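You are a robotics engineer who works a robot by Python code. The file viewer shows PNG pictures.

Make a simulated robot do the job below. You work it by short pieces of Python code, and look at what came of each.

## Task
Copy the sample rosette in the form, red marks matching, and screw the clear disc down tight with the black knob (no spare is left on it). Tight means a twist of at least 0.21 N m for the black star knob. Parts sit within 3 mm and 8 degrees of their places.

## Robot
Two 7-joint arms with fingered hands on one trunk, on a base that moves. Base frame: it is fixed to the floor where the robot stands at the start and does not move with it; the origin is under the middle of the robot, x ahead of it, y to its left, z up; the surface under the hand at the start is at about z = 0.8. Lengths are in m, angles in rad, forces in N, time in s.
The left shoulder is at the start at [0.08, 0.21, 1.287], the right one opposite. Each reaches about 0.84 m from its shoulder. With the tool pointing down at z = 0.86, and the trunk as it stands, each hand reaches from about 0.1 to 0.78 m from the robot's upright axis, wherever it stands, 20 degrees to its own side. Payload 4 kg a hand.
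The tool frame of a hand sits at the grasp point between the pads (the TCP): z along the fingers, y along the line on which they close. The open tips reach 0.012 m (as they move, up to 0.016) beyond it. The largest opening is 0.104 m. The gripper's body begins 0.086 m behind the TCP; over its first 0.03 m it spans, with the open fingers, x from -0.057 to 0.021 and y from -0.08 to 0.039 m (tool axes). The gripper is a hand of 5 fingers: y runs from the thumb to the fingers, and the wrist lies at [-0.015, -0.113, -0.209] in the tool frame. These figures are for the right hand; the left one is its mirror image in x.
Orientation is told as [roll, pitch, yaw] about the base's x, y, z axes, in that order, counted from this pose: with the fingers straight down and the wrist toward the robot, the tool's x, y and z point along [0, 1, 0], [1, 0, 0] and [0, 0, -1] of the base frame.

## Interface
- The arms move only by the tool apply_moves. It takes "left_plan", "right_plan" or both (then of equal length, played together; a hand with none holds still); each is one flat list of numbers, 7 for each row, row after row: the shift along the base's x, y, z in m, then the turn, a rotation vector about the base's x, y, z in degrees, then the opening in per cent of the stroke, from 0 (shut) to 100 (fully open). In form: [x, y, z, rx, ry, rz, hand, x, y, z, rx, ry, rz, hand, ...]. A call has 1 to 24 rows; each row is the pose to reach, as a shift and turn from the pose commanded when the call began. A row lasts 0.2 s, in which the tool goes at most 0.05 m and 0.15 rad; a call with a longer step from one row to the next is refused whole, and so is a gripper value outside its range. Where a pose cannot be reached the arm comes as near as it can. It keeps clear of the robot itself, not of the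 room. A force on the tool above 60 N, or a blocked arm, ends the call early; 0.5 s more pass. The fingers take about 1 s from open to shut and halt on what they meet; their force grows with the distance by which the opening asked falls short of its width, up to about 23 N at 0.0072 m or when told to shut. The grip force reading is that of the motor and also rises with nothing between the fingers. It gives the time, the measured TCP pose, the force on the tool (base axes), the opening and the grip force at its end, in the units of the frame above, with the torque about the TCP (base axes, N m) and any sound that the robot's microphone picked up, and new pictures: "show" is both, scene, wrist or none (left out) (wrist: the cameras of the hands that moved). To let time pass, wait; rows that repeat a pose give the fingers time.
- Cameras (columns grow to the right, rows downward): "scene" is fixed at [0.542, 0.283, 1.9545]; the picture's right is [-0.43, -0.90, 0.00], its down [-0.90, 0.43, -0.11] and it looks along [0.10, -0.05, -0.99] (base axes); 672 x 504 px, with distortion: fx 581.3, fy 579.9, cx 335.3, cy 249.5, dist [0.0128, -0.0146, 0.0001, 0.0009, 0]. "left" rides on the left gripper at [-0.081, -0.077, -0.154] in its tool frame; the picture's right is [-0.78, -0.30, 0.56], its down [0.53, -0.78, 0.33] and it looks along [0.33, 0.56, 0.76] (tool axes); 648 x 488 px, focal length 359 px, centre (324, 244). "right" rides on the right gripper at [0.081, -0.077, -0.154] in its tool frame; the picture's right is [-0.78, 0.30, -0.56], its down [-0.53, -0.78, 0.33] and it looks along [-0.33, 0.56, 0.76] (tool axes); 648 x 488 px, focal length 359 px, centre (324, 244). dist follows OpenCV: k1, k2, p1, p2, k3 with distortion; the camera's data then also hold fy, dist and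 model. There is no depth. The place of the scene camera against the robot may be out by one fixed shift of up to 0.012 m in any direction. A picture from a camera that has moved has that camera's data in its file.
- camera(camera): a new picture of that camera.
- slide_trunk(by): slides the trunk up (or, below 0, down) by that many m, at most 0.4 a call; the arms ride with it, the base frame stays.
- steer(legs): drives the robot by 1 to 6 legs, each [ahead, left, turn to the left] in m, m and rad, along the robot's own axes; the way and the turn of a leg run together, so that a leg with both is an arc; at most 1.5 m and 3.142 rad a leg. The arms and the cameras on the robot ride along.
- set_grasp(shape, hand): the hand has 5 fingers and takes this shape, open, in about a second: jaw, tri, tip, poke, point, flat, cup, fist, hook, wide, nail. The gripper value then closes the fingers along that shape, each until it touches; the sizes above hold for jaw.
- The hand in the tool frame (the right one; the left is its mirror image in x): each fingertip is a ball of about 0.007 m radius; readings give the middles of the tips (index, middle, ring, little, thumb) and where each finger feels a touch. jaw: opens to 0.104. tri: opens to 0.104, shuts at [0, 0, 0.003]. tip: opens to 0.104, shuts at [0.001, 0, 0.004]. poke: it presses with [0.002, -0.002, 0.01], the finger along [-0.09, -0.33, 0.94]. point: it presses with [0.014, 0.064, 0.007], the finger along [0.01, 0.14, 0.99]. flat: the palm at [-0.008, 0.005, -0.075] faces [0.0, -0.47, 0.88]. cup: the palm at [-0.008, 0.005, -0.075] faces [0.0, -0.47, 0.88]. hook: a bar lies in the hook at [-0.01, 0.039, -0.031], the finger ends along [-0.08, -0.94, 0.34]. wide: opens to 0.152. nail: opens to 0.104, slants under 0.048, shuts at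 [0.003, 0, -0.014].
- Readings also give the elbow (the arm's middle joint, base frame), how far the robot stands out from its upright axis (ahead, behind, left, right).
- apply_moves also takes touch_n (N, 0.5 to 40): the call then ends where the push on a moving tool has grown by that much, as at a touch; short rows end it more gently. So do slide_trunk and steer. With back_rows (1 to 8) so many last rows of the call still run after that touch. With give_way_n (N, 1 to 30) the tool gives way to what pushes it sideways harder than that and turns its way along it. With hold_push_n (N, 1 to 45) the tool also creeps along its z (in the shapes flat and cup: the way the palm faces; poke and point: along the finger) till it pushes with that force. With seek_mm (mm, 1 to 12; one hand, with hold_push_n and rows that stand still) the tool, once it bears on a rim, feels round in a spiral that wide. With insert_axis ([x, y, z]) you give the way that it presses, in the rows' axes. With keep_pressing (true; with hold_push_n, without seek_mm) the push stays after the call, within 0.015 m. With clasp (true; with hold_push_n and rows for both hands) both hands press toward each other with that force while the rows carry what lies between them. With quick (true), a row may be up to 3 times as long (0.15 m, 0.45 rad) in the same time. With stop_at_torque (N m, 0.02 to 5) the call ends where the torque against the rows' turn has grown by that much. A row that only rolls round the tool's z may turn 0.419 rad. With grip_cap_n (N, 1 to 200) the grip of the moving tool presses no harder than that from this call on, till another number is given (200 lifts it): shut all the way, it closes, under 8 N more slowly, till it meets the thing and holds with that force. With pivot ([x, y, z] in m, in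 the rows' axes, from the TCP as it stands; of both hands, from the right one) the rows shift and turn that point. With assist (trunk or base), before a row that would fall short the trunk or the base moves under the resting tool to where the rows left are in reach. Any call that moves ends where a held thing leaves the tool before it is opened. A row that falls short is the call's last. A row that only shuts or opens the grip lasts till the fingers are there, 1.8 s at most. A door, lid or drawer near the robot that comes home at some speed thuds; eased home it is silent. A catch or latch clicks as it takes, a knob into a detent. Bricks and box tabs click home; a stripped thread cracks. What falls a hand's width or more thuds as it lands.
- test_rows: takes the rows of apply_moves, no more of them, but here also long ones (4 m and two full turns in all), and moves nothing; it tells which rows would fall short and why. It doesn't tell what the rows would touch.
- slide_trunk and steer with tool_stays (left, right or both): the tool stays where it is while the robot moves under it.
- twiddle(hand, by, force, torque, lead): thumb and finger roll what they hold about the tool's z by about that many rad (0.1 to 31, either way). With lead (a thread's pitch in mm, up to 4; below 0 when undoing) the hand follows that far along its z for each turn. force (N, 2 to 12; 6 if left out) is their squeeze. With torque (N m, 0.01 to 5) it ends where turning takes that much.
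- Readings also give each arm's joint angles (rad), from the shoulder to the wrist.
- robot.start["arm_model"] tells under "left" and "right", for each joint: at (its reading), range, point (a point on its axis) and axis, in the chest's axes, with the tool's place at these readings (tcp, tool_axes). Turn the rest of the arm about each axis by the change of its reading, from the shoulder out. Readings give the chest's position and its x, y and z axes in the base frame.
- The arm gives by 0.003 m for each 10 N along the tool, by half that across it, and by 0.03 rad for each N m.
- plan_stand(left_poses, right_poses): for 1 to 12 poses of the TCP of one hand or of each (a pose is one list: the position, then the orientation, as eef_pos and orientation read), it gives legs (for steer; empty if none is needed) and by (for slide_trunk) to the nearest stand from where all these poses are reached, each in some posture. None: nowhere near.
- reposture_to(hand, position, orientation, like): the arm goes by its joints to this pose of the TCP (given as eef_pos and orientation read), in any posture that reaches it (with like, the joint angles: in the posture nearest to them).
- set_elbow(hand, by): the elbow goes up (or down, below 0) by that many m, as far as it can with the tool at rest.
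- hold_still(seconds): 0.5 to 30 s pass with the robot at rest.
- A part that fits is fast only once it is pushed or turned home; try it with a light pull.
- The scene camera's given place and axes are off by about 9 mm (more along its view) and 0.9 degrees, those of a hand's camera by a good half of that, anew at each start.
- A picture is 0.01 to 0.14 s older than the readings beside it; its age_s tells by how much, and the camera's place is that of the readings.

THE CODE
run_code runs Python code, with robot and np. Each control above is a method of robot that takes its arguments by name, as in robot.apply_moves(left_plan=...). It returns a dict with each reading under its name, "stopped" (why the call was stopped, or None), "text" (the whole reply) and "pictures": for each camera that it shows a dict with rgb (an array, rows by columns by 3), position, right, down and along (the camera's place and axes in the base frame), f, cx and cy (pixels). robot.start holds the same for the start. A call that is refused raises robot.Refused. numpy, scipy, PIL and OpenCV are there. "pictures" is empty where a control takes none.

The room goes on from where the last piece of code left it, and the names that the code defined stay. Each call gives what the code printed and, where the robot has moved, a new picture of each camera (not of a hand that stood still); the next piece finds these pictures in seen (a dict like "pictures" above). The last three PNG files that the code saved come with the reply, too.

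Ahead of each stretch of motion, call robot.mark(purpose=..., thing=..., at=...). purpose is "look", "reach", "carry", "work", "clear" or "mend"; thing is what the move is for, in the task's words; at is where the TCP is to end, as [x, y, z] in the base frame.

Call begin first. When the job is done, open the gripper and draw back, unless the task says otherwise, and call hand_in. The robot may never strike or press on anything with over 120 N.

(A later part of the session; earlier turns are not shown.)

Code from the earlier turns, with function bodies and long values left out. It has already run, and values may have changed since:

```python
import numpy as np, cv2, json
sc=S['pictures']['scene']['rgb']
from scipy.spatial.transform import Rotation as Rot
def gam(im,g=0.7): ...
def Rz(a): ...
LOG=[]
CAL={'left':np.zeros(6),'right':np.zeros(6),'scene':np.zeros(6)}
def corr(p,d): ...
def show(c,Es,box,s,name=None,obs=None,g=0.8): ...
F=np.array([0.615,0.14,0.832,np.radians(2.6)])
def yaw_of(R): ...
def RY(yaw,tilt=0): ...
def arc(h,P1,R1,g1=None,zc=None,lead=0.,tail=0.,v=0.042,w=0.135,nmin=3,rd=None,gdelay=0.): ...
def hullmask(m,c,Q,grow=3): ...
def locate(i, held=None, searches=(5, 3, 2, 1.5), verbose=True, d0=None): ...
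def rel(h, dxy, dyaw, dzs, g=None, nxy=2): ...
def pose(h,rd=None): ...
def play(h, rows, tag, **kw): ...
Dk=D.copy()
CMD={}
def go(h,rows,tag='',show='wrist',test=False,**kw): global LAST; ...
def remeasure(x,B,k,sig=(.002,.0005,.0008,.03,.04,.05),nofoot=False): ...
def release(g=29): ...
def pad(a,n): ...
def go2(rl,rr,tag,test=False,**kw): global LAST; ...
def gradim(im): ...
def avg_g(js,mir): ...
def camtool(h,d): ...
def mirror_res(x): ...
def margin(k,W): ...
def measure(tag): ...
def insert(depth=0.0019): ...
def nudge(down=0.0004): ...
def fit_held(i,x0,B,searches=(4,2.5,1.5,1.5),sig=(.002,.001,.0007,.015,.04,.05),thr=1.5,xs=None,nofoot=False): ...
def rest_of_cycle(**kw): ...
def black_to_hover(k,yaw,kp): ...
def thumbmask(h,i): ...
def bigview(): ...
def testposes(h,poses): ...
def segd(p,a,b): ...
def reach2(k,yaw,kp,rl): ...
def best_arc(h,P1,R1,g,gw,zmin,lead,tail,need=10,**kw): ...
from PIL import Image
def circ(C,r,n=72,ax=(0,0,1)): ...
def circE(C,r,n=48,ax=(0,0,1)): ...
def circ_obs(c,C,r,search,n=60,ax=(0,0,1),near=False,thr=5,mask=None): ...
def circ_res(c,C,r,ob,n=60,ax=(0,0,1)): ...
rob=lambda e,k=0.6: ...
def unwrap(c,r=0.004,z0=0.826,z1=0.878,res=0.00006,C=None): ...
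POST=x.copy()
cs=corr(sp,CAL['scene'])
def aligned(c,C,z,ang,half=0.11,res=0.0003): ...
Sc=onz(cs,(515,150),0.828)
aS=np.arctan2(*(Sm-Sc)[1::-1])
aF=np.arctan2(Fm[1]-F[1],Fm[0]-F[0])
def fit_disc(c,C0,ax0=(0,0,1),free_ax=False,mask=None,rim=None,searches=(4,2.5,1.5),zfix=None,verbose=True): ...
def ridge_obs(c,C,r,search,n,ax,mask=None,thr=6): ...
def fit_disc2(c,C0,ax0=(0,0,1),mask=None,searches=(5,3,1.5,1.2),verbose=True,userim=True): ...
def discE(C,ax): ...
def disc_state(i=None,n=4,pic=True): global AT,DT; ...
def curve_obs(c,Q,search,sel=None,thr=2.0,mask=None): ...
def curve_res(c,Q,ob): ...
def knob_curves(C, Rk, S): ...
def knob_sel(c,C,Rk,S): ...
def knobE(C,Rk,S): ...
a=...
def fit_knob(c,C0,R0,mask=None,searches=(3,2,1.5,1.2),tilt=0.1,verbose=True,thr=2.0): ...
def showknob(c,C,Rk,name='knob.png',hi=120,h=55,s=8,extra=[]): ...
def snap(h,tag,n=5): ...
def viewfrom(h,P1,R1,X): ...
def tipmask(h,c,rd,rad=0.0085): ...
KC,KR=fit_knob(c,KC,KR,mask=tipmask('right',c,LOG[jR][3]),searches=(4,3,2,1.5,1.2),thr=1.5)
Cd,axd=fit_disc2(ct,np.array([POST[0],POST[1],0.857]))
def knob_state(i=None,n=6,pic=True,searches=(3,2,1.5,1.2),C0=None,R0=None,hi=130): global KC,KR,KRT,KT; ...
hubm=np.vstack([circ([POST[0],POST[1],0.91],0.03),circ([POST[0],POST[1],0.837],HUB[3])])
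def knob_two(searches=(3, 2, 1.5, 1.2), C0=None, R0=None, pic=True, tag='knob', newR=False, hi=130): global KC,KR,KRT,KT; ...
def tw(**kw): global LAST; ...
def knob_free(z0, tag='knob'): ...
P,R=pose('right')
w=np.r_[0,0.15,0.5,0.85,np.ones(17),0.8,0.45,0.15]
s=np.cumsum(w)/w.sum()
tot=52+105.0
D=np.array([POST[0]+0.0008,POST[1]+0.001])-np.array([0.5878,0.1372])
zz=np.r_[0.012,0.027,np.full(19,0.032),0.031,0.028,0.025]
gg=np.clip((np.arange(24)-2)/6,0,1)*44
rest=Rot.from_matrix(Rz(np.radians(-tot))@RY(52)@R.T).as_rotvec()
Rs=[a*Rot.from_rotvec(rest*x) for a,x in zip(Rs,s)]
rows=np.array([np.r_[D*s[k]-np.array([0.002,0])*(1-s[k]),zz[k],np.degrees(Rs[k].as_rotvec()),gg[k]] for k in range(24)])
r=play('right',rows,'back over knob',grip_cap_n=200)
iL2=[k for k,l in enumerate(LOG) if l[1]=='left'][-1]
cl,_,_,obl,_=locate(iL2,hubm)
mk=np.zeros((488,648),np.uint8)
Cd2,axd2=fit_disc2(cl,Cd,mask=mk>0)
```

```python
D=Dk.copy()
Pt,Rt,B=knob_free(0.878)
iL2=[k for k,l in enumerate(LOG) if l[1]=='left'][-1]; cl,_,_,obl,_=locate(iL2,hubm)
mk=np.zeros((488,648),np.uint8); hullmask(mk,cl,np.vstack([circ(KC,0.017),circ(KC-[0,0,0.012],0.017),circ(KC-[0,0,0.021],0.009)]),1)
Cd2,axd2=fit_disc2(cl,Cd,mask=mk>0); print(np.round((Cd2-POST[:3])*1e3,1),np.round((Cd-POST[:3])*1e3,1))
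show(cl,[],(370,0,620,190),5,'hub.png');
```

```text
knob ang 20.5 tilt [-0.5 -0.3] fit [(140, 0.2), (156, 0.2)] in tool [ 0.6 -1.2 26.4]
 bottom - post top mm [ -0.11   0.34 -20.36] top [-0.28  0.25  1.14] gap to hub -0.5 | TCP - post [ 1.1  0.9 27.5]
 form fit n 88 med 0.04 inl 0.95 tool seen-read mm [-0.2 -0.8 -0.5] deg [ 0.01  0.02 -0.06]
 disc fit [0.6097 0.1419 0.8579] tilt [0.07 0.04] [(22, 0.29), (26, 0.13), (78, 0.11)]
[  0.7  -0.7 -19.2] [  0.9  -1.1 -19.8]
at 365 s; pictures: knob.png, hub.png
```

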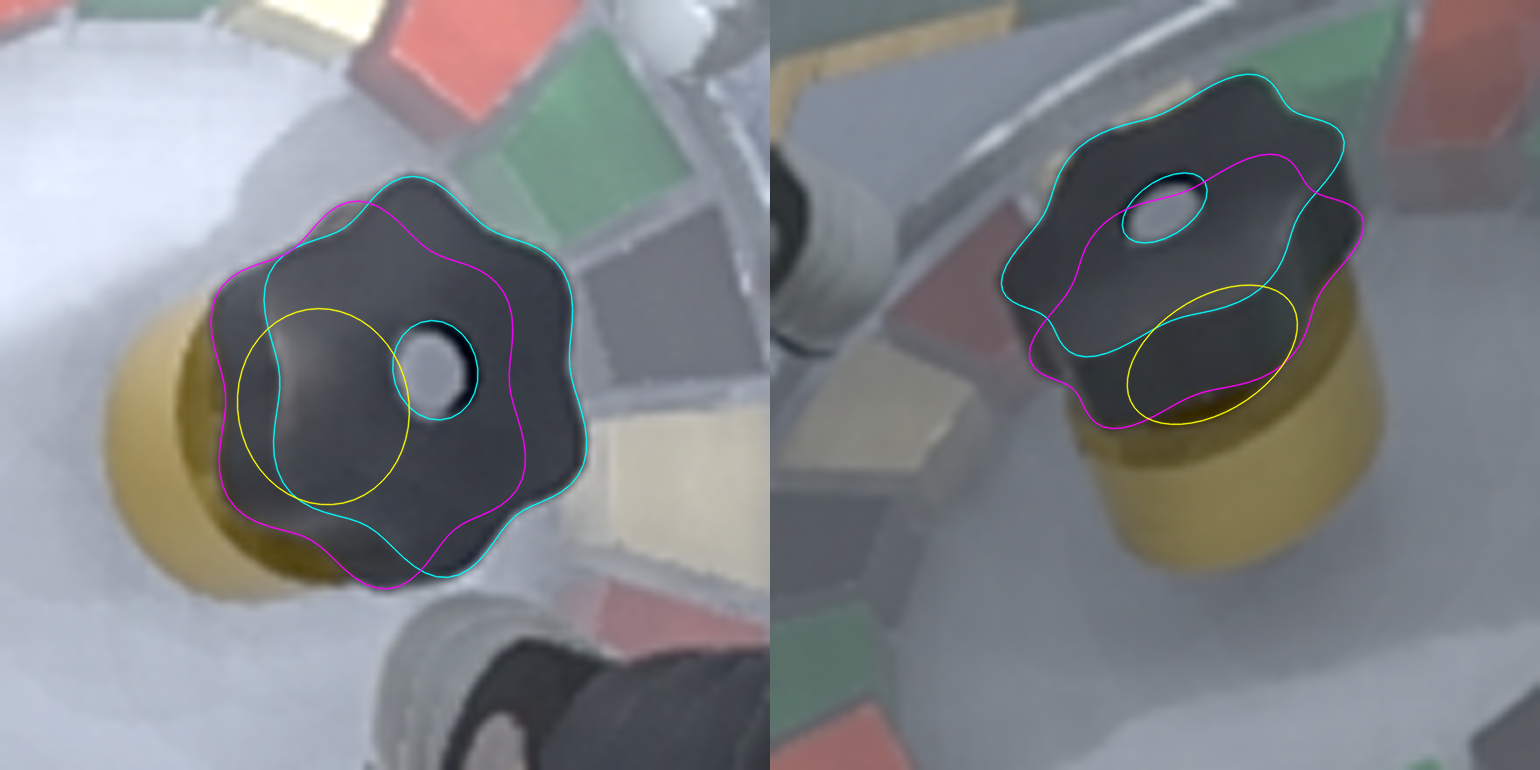

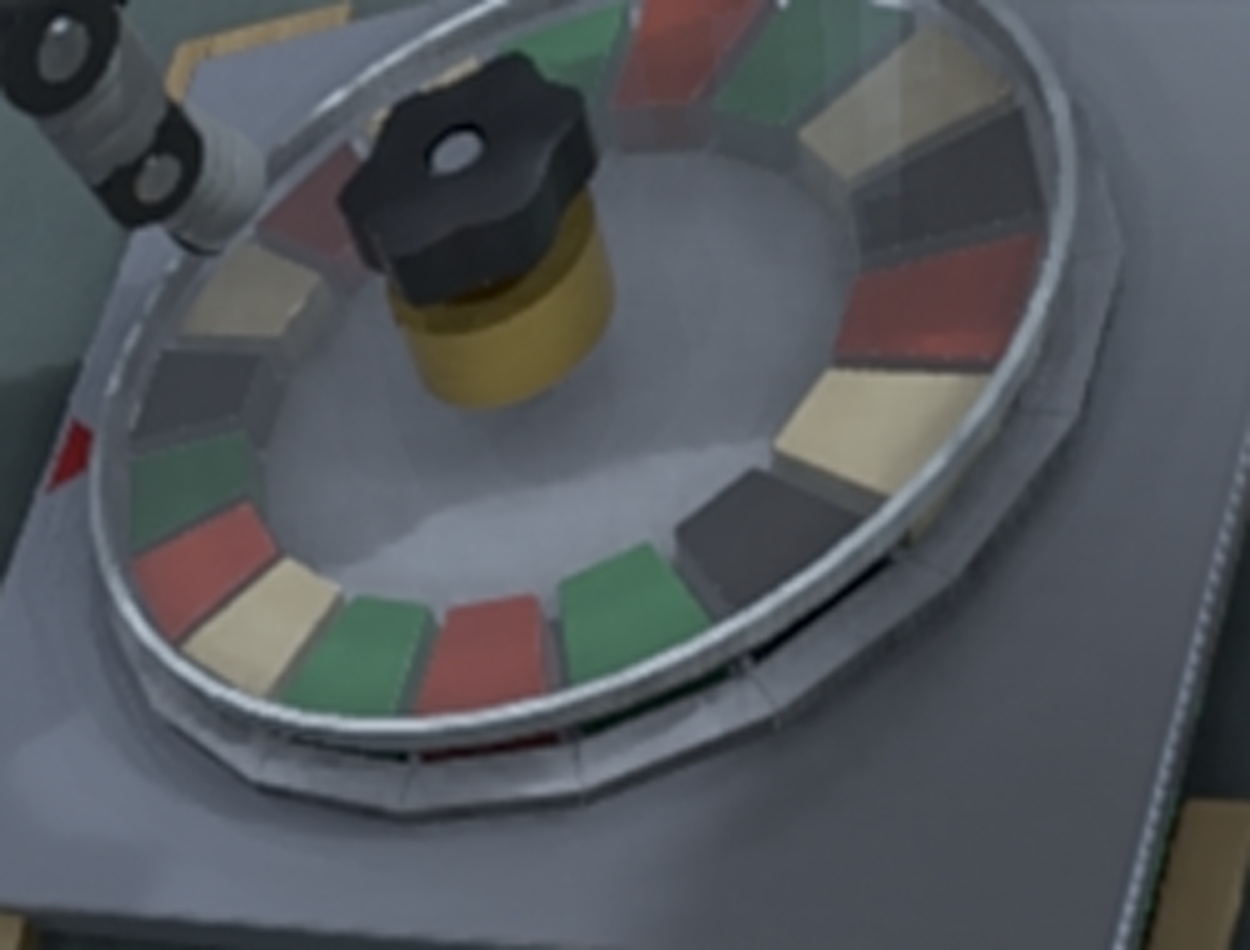

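```python
robot.mark(purpose='reach',thing='black knob',at=[float(POST[0]),float(POST[1]),0.876])
rows=rel('right',(0,0),-1.0,[-0.010,-0.021,-0.027,-0.029],nxy=1); rows[:,6]=[44,43,42,42]
rows=np.vstack([rows,np.r_[rows[-1,:6],0]])
r=go('right',rows,'regrip knob',grip_cap_n=200); Pt,Rt,B=knob_two(C0=KC,R0=KR)
print({k:v for k,v in r.items() if k.startswith('right') and ('touch' in k or 'force' in k or 'torque' in k or 'tips' in k)})
```

```text
right t 368.1 stop None pos [0.611, 0.144, 0.8753] ori [ 0.2  0.1 51.1] F [-0.6, 2.1, -0.4] w 0.0226 gf 22.7
knob ang 19.8 tilt [-0.2  0.3] fit [(116, 0.25), (152, 0.37)] in tool [ 0.7 -1.3 -3.7]
 bottom - post top mm [ -0.51   0.11 -20.01] top [-0.58  0.24  1.49] gap to hub -0.2 | TCP - post [ 0.8  0.8 -2.2]
{'right_contact_force': [-0.6, 2.1, -0.4], 'right_ft_torque': [0.02, -0.02, 0.04], 'right_finger_force': 22.7, 'right_fingertips': [[-0.0004, 0.0178, 0.0032], [-0.009, -0.0033, -0.0572], [-0.0244, -0.0061, -0.0641], [-0.0356, -0.0059, -0.0687], [0.0, -0.0189, 0.0026]], 'right_touch': [[-0.0002, 0.0145, 0.0035], None, None, None, [0.0001, -0.0149, 0.0028]]}
at 368 s; pictures: scene, right, knob.png
```

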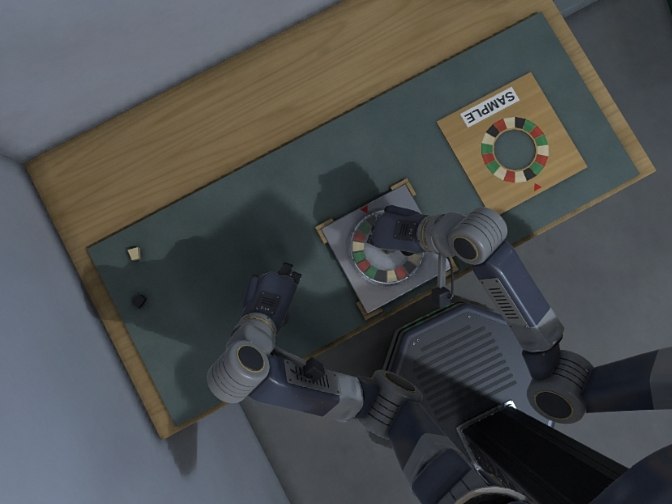

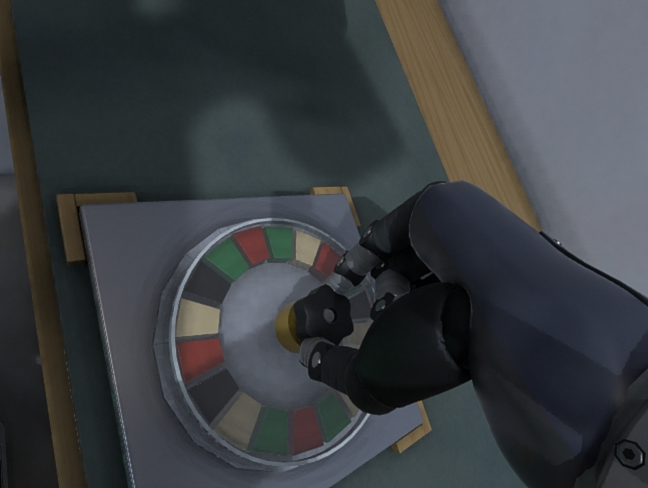

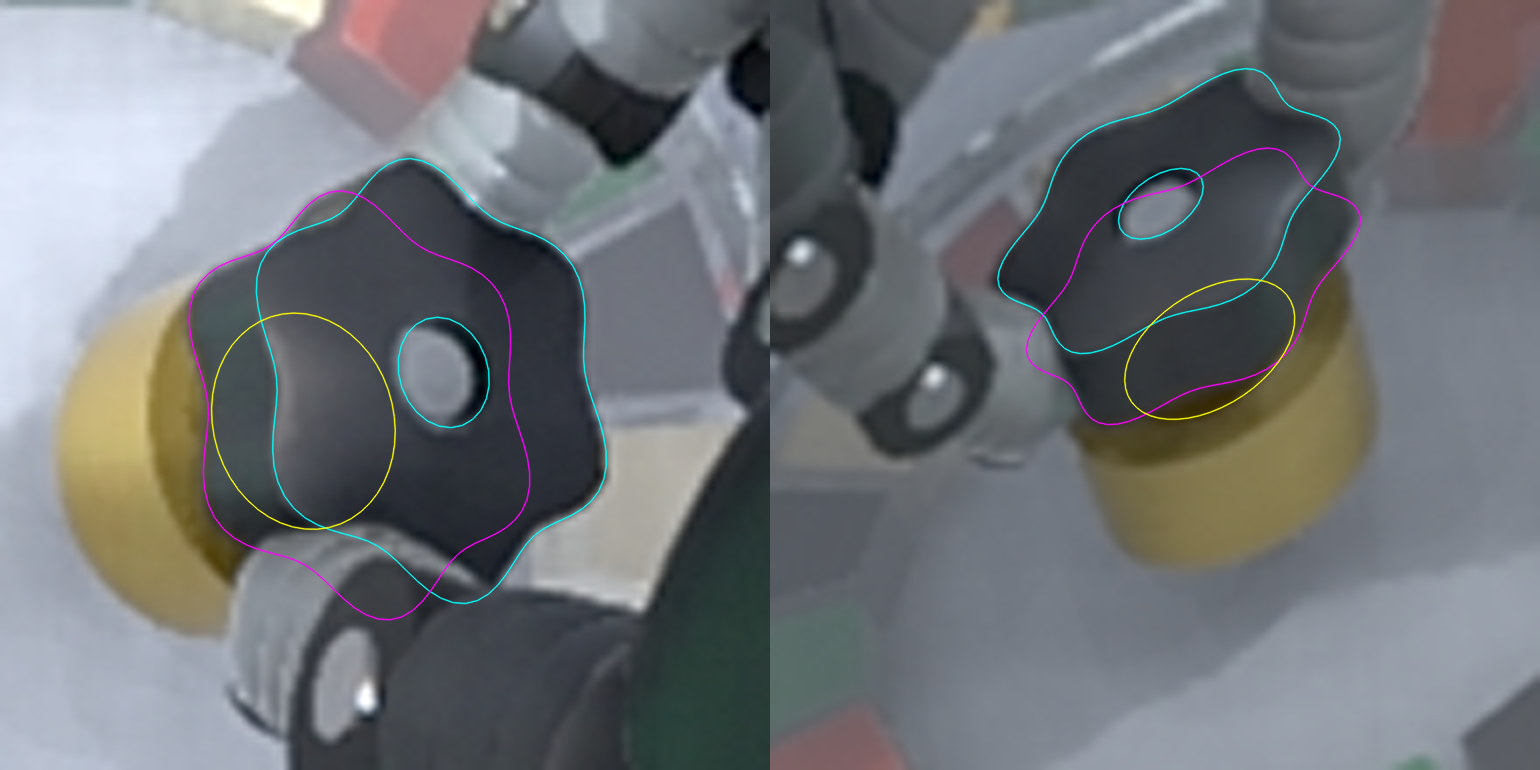

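```python
robot.mark(purpose='work',thing='black knob',at=[float(POST[0]),float(POST[1]),0.876])
def tighten(step,n,tq,tag):
    rows=np.array([[0,0,0,0,0,-step*(k+1),0] for k in range(n)],float); pv=[float(round(v,5)) for v in (POST[0]-Pt[0],POST[1]-Pt[1],0)]
    r=go('right',rows,tag,stop_at_torque=tq,pivot=pv)
    print([l for l in r['text'].split('\n') if not l.startswith(('left','chest','trunk','robot x','stands'))]); return r
r=tighten(1.5,24,0.27,'tighten 1')
Pt,Rt,B=knob_free(0.878)
```

```text
right t 371.0 stop stopped in row 9 (right hand): the torque grew by the amount asked; the commanded pose is now the measured one pos [0.6091, 0.1451, 0.8736] ori [ 0.5  0.1 40.1] F [0.9, 3.0, 0.0] w 0.0223 gf 23.4
['t: 371.0', 'right_eef_pos: [0.6091, 0.1451, 0.8736]', 'right_orientation: [0.009, 0.001, 0.7]', 'right_contact_force: [0.9, 3.0, 0.0]', 'right_ft_torque: [0.03, -0.02, 0.26]', 'right_grip_width: 0.0223', 'right_finger_force: 23.4', 'right_shape: tip', 'right_fingertips: [[-0.0004, 0.0178, 0.0032], [-0.0088, -0.0024, -0.0573], [-0.0251, -0.0039, -0.0651], [-0.0368, -0.0054, -0.07], [-0.0044, -0.0179, 0.0026]]', 'right_touch: [[-0.0005, 0.0139, 0.0047], -, -, -, [-0.0026, -0.015, 0.0025]]', 'right_joint angles: [-1.36, 0.709, 1.052, 1.531, -0.335, -1.29, -0.473]', 'right_elbow: [0.2521, 0.004, 0.985]', "right joints allow a turn about the tool's z of: [2.443, -2.269]", 'stopped in row 9 (right hand): the torque grew by the amount asked; the commanded pose is now the measured one']
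knob ang 18.7 tilt [-0.2 -0. ] fit [(118, 0.21), (138, 0.5)] in tool [-0.8 -1.5 -3.9]
 bottom - post top mm [ -0.6    0.29 -20.01] top [-0.69  0.29  1.49] gap to hub -0.2 | TCP - post [-0.   1.9 -2.4]
at 371 s; pictures: scene, right, knob.png
```

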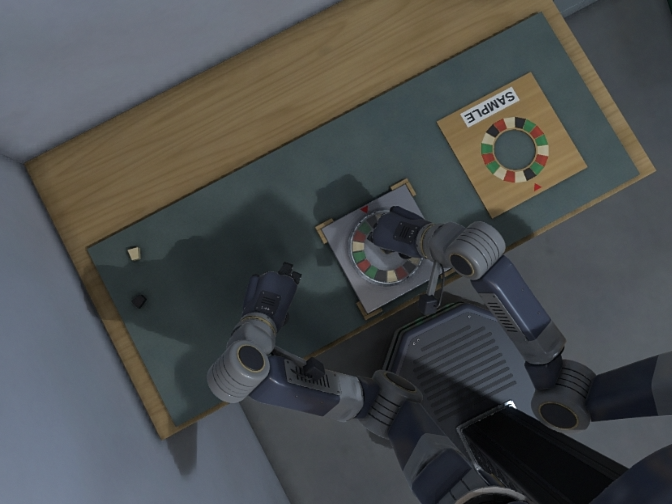

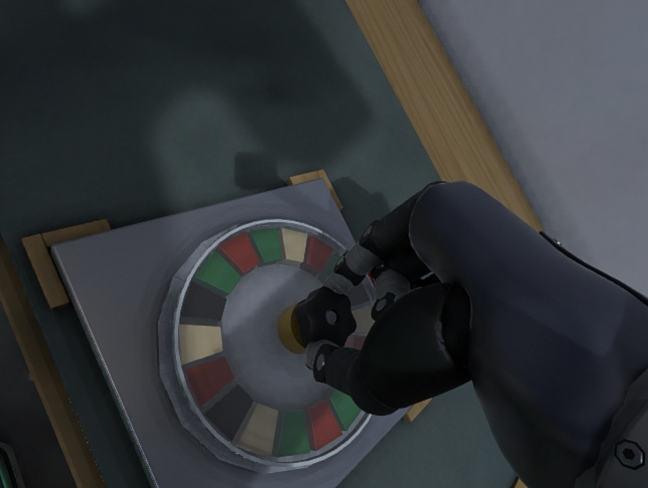

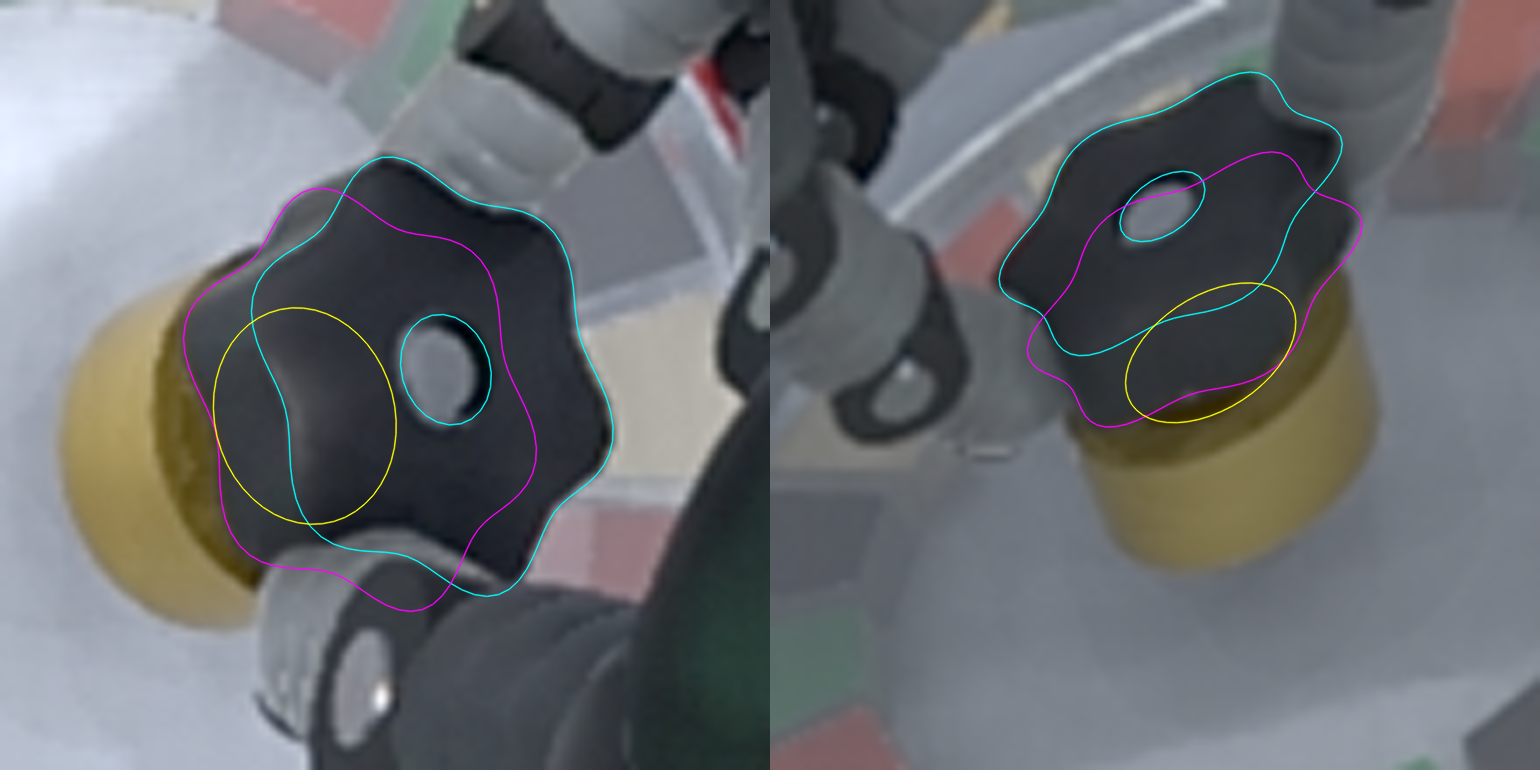

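```python
r=tighten(1.0,10,0.07,'tighten 2')
Pt,Rt,B=knob_free(0.878)
```

```text
right t 372.1 stop stopped in row 2 (right hand): the torque grew by the amount asked; the commanded pose is now the measured one pos [0.6096, 0.145, 0.8738] ori [ 0.3  0.2 39.6] F [-0.8, 1.4, -0.4] w 0.0214 gf 23.5
['t: 372.1', 'right_eef_pos: [0.6096, 0.145, 0.8738]', 'right_orientation: [0.006, 0.003, 0.691]', 'right_contact_force: [-0.8, 1.4, -0.4]', 'right_ft_torque: [0.05, 0.0, 0.29]', 'right_grip_width: 0.0214', 'right_finger_force: 23.5', 'right_shape: tip', 'right_fingertips: [[-0.0004, 0.0178, 0.0032], [-0.0088, -0.0024, -0.0573], [-0.0251, -0.0039, -0.0651], [-0.0368, -0.0054, -0.07], [-0.0029, -0.0199, 0.0018]]', 'right_touch: [[-0.0011, 0.0145, 0.0039], -, -, -, [-0.0019, -0.015, 0.0015]]', 'right_joint angles: [-1.36, 0.71, 1.051, 1.527, -0.344, -1.288, -0.461]', 'right_elbow: [0.2521, 0.004, 0.985]', "right joints allow a turn about the tool's z of: [2.443, -2.269]", 'stopped in row 2 (right hand): the torque grew by the amount asked; the commanded pose is now the measured one']
knob ang 17.8 tilt [-0.5  0.5] fit [(118, 0.21), (122, 0.36)] in tool [-0.6 -1.5 -3.3]
 bottom - post top mm [ -0.21   0.14 -20.44] top [-0.41  0.31  1.06] gap to hub -0.6 | TCP - post [ 0.3  1.8 -2.2]
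at 372 s; pictures: scene, knob.png
```

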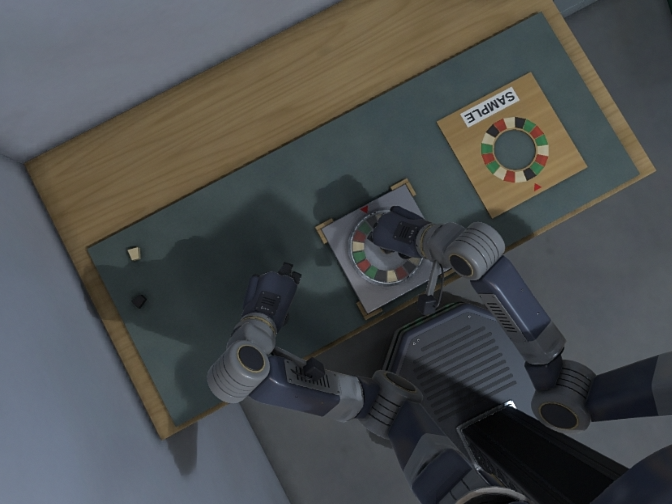

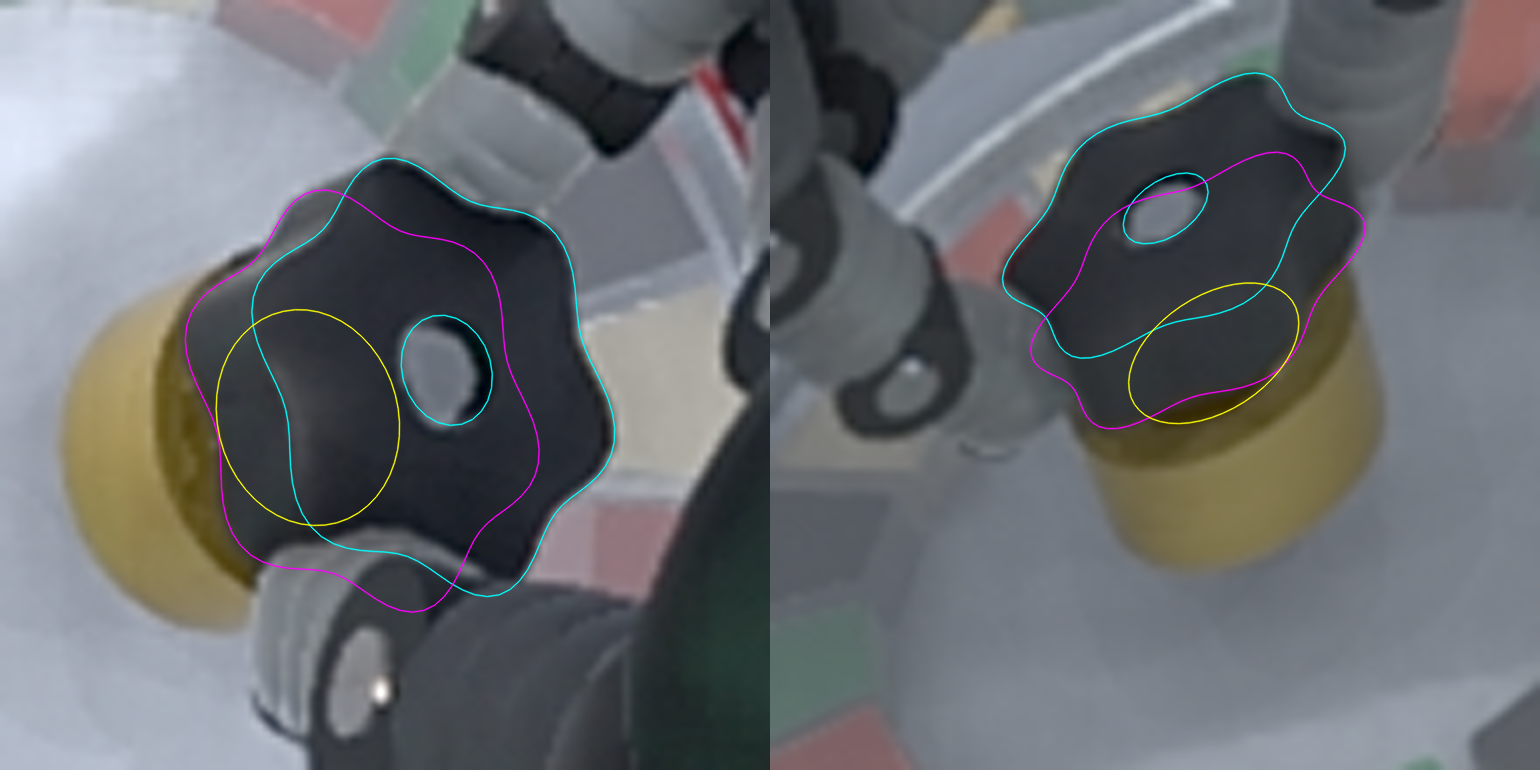

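```python
for k in range(2):
    r=robot.hold_still(seconds=0.6); LAST=r; print(r['t'],r['right_ft_torque'],r['right_mean force'],r.get('sound'),r['stopped'])
Pt,Rt,B=knob_two(C0=KC,R0=KR,newR=True,pic=False)
```

```text
372.7 [0.02, 0.02, 0.33] [-0.15, 0.6, 0.18] None None
373.3 [0.04, 0.0, 0.33] [0.24, -0.39, -0.05] None None
knob ang 17.0 tilt [-0.3  0.2] fit [(117, 0.19), (131, 0.4)] in tool [-0.4 -1.6 -3.3]
 bottom - post top mm [ -0.26   0.16 -20.31] top [-0.39  0.24  1.19] gap to hub -0.5 | TCP - post [ 0.6  1.6 -2.1]
at 373 s; pictures: scene
```

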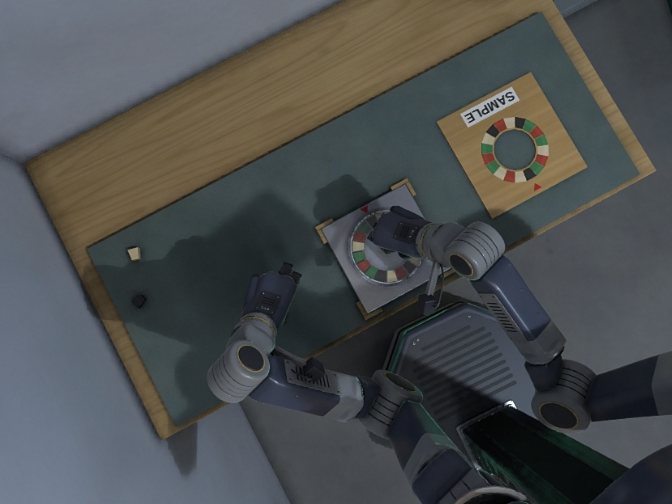

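```python
END=[0.56,-0.09,0.95]
robot.mark(purpose='clear',thing='black knob',at=END)
r=go('right',[[0,0,0,0,0,0,48]],'open knob'); print([l for l in r['text'].split('\n') if 'sound' in l or 'touch' in l])
rows=arc('right',END,RY(20),70,zc=0.95,lead=2.0,tail=0,v=0.04,nmin=10,gdelay=2); print(np.round(rows[:,:3],3).tolist())
r=play('right',rows,'clear'); print([l for l in r['text'].split('\n') if not l.startswith(('left','chest','trunk','robot x','stands'))])
```

```text
right t 374.8 stop None pos [0.6085, 0.144, 0.8753] ori [ 0.3  0.3 39.1] F [0.2, -0.3, 0.4] w 0.0503 gf 0.0
[]
[[0.0, 0.0, 0.015], [0.0, 0.0, 0.047], [-0.002, -0.008, 0.073], [-0.006, -0.031, 0.076], [-0.014, -0.065, 0.076], [-0.021, -0.1, 0.076], [-0.028, -0.135, 0.076], [-0.035, -0.17, 0.076], [-0.043, -0.204, 0.076], [-0.047, -0.227, 0.076], [-0.049, -0.235, 0.076]]
right t 377.5 stop None pos [0.5609, -0.0884, 0.953] ori [ 0.  -0.2 20.1] F [0.1, -0.9, 0.4] w 0.072 gf 0.1
['t: 377.5', 'right_eef_pos: [0.5609, -0.0884, 0.953]', 'right_orientation: [0.0, -0.004, 0.351]', 'right_contact_force: [0.1, -0.9, 0.4]', 'right_ft_torque: [-0.01, -0.01, 0.04]', 'right_grip_width: 0.072', 'right_finger_force: 0.1', 'right_shape: tip', 'right_fingertips: [[0.0004, 0.0425, 0.0047], [-0.0085, -0.0027, -0.0471], [-0.0254, -0.0067, -0.0549], [-0.037, -0.0072, -0.0623], [0.0002, -0.0442, 0.0034]]', 'right_joint angles: [-1.239, 0.579, 1.285, 2.206, -0.25, -1.752, -0.646]', 'right_elbow: [0.2662, -0.0201, 0.9651]', "right joints allow a turn about the tool's z of: [3.84, -0.349]"]
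at 377 s; pictures: scene, right
```

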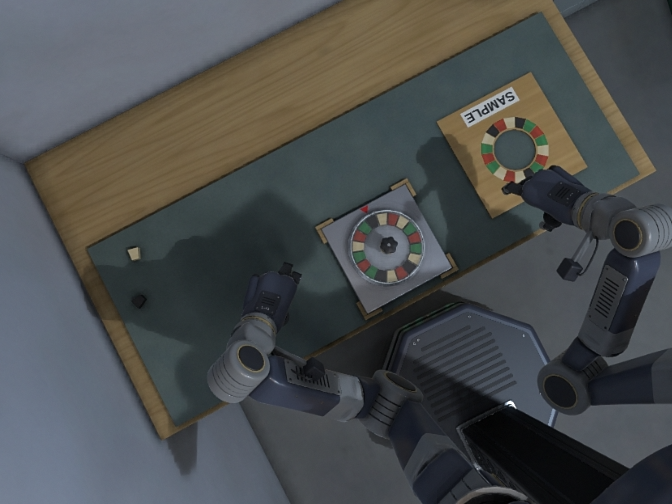

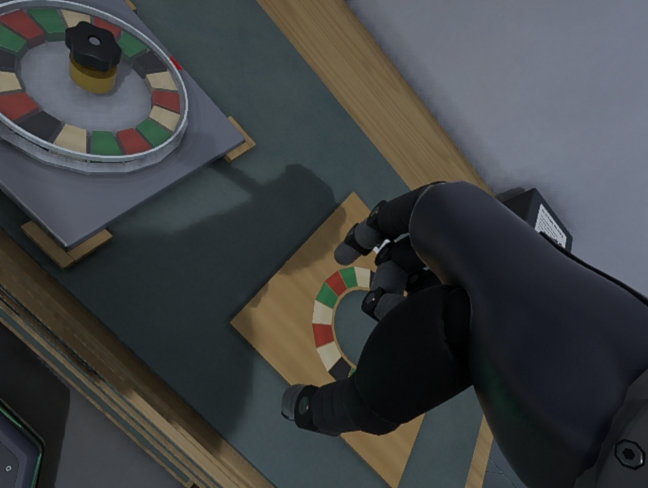

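```python
sp2=dict(robot.camera(camera='scene')['pictures']['scene']); sp2['rgb']=np.mean([robot.camera(camera='scene')['pictures']['scene']['rgb'].astype(np.float32) for _ in range(6)],0)
cs2=corr(sp2,CAL['scene'])
Image.fromarray(np.hstack([aligned(cs,Sc,0.828,aS),aligned(cs2,F,0.837,aF)])).save('cmp.png')
Pt,Rt,B=knob_two(C0=KC,R0=KR,newR=True,pic=False)
iL2=[k for k,l in enumerate(LOG) if l[1]=='left'][-1]; iR2=[k for k,l in enumerate(LOG) if l[1]=='right'][-1]
ims=[]
for k,box in ((iL2,(370,0,620,200)),(iR2,(0,0,250,200))):
    c=locate(k,hubm)[0]; mk=np.zeros((488,648),np.uint8); hullmask(mk,c,np.vstack([circ(KC,0.017),circ(KC-[0,0,0.012],0.017),circ(KC-[0,0,0.021],0.009)]),1)
    C_,a_=fit_disc2(c,Cd,mask=mk>0); print('disc off post mm',np.round((C_-POST[:3])*1e3,1)); ims.append(show(c,[],box,3))
Image.fromarray(np.hstack(ims).astype(np.uint8)).save('end.png')
a=sc['rgb'].astype(np.float32); Image.fromarray(np.hstack([gam(a),gam(sp2['rgb'])])).save('s.png')
```

```text
knob ang 17.0 tilt [-0.3  0.1] fit [(154, 0.17), (159, 0.19)] in tool [201.  125.3  74.2]
 bottom - post top mm [  0.2   -0.26 -21.02] top [ 0.07 -0.23  0.48] gap to hub -1.2 | TCP - post [ -48.  -232.2   74.6]
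 form fit n 91 med 0.06 inl 0.97 tool seen-read mm [-0.1 -1.1 -0.8] deg [ 0.03  0.03 -0.05]
 disc fit [0.6097 0.1418 0.8576] tilt [ 0.14 -0.02] [(22, 0.26), (26, 0.17), (89, 0.1)]
disc off post mm [  0.7  -0.8 -19.5]
 form fit n 65 med 0.06 inl 0.94 tool seen-read mm [-0.7 -1.3 -0.3] deg [-0.12  0.06 -0.02]
 disc fit [0.6099 0.1423 0.857 ] tilt [0.2 0.3] [(23, 0.12), (26, 0.07), (72, 0.09)]
disc off post mm [  0.9  -0.2 -20.1]
Traceback (most recent call last):
  File "code136", line 11, in <module>
    a=sc['rgb'].astype(np.float32); Image.fromarray(np.hstack([gam(a),gam(sp2['rgb'])])).save('s.png')
      ~~^^^^^^^
IndexError: only integers, slices (`:`), ellipsis (`...`), numpy.newaxis (`None`) and integer or boolean arrays are valid indices
at 377 s; pictures: cmp.png, end.png
```

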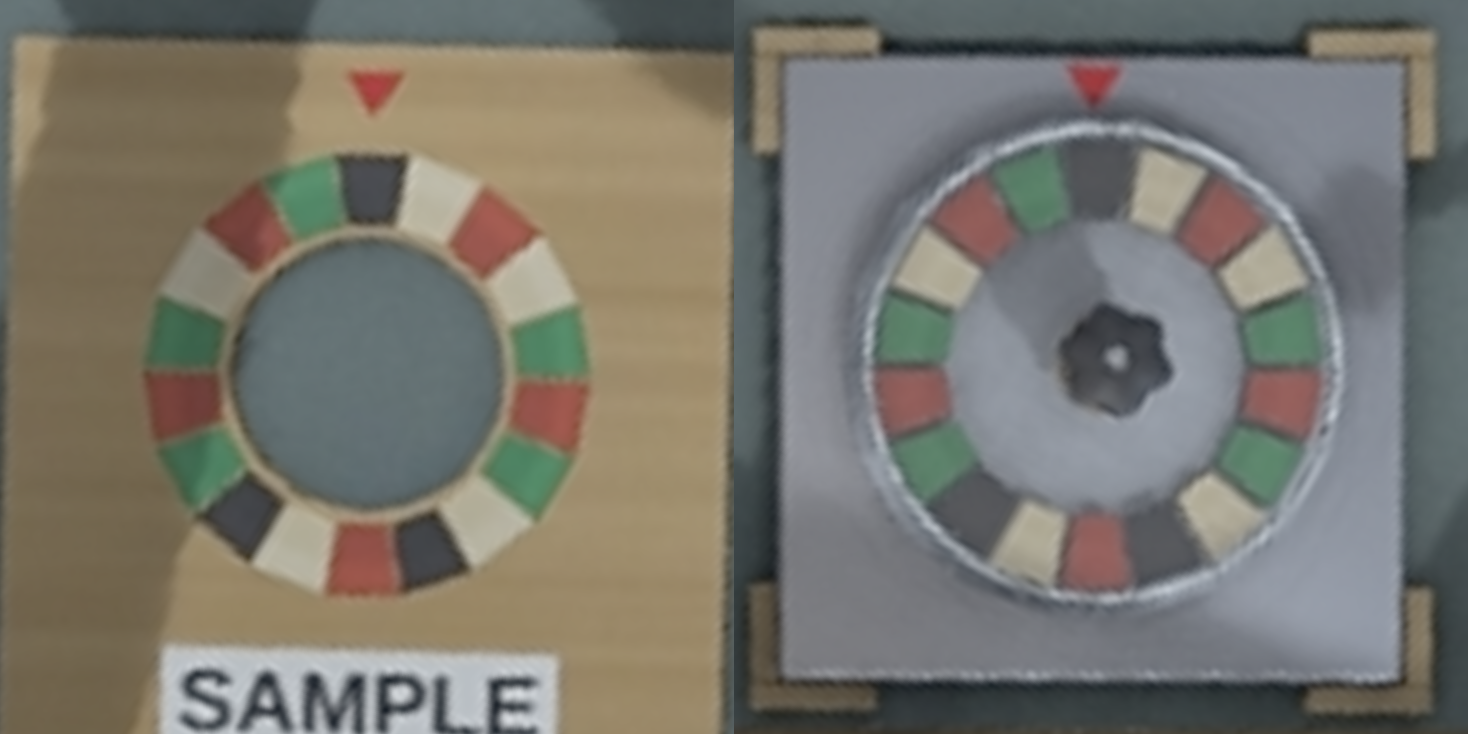

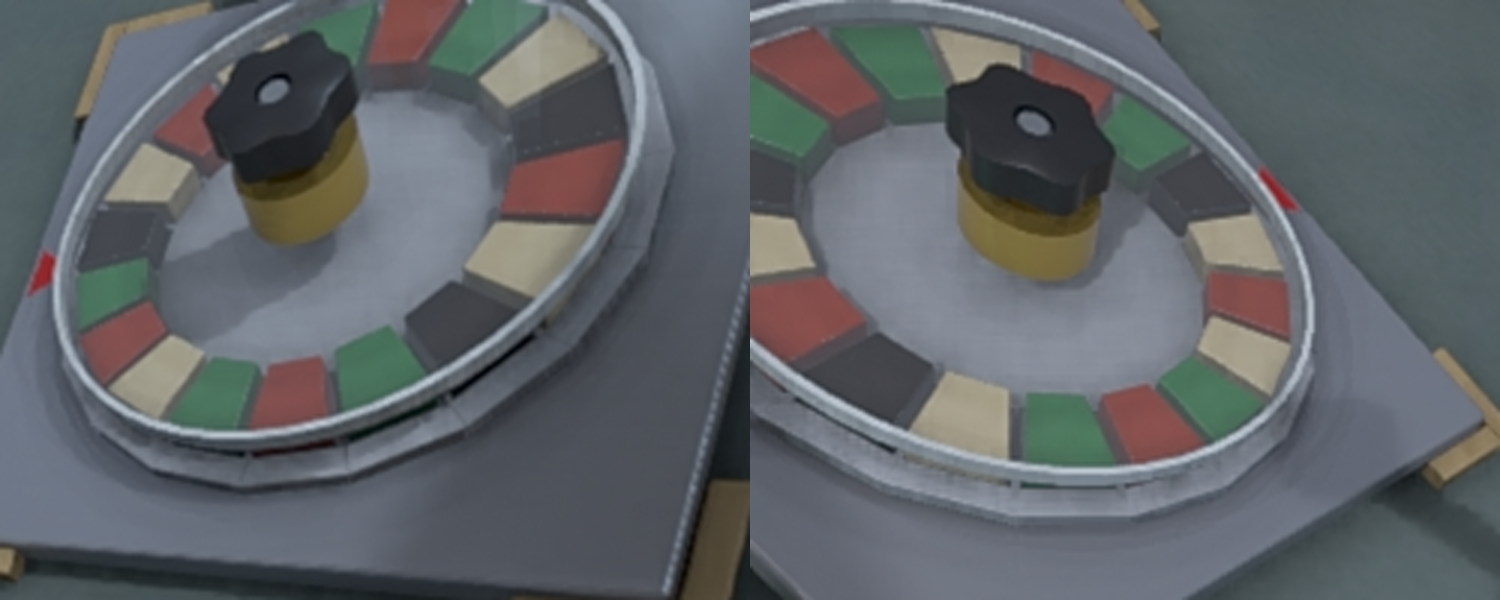

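```python
a=robot.start['pictures']['scene']['rgb'].astype(np.float32)
Image.fromarray(np.hstack([gam(a),gam(sp2['rgb'])])).save('s.png')
```

```text
at 377 s; pictures: s.png
```

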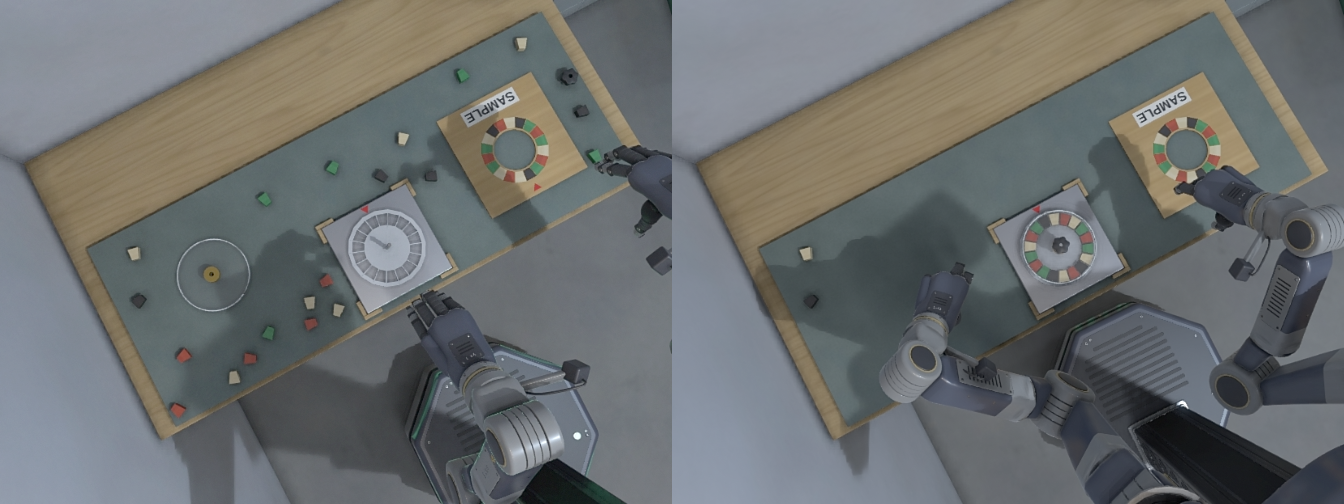

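Request:
hand_in()

```text
Handed in.
```

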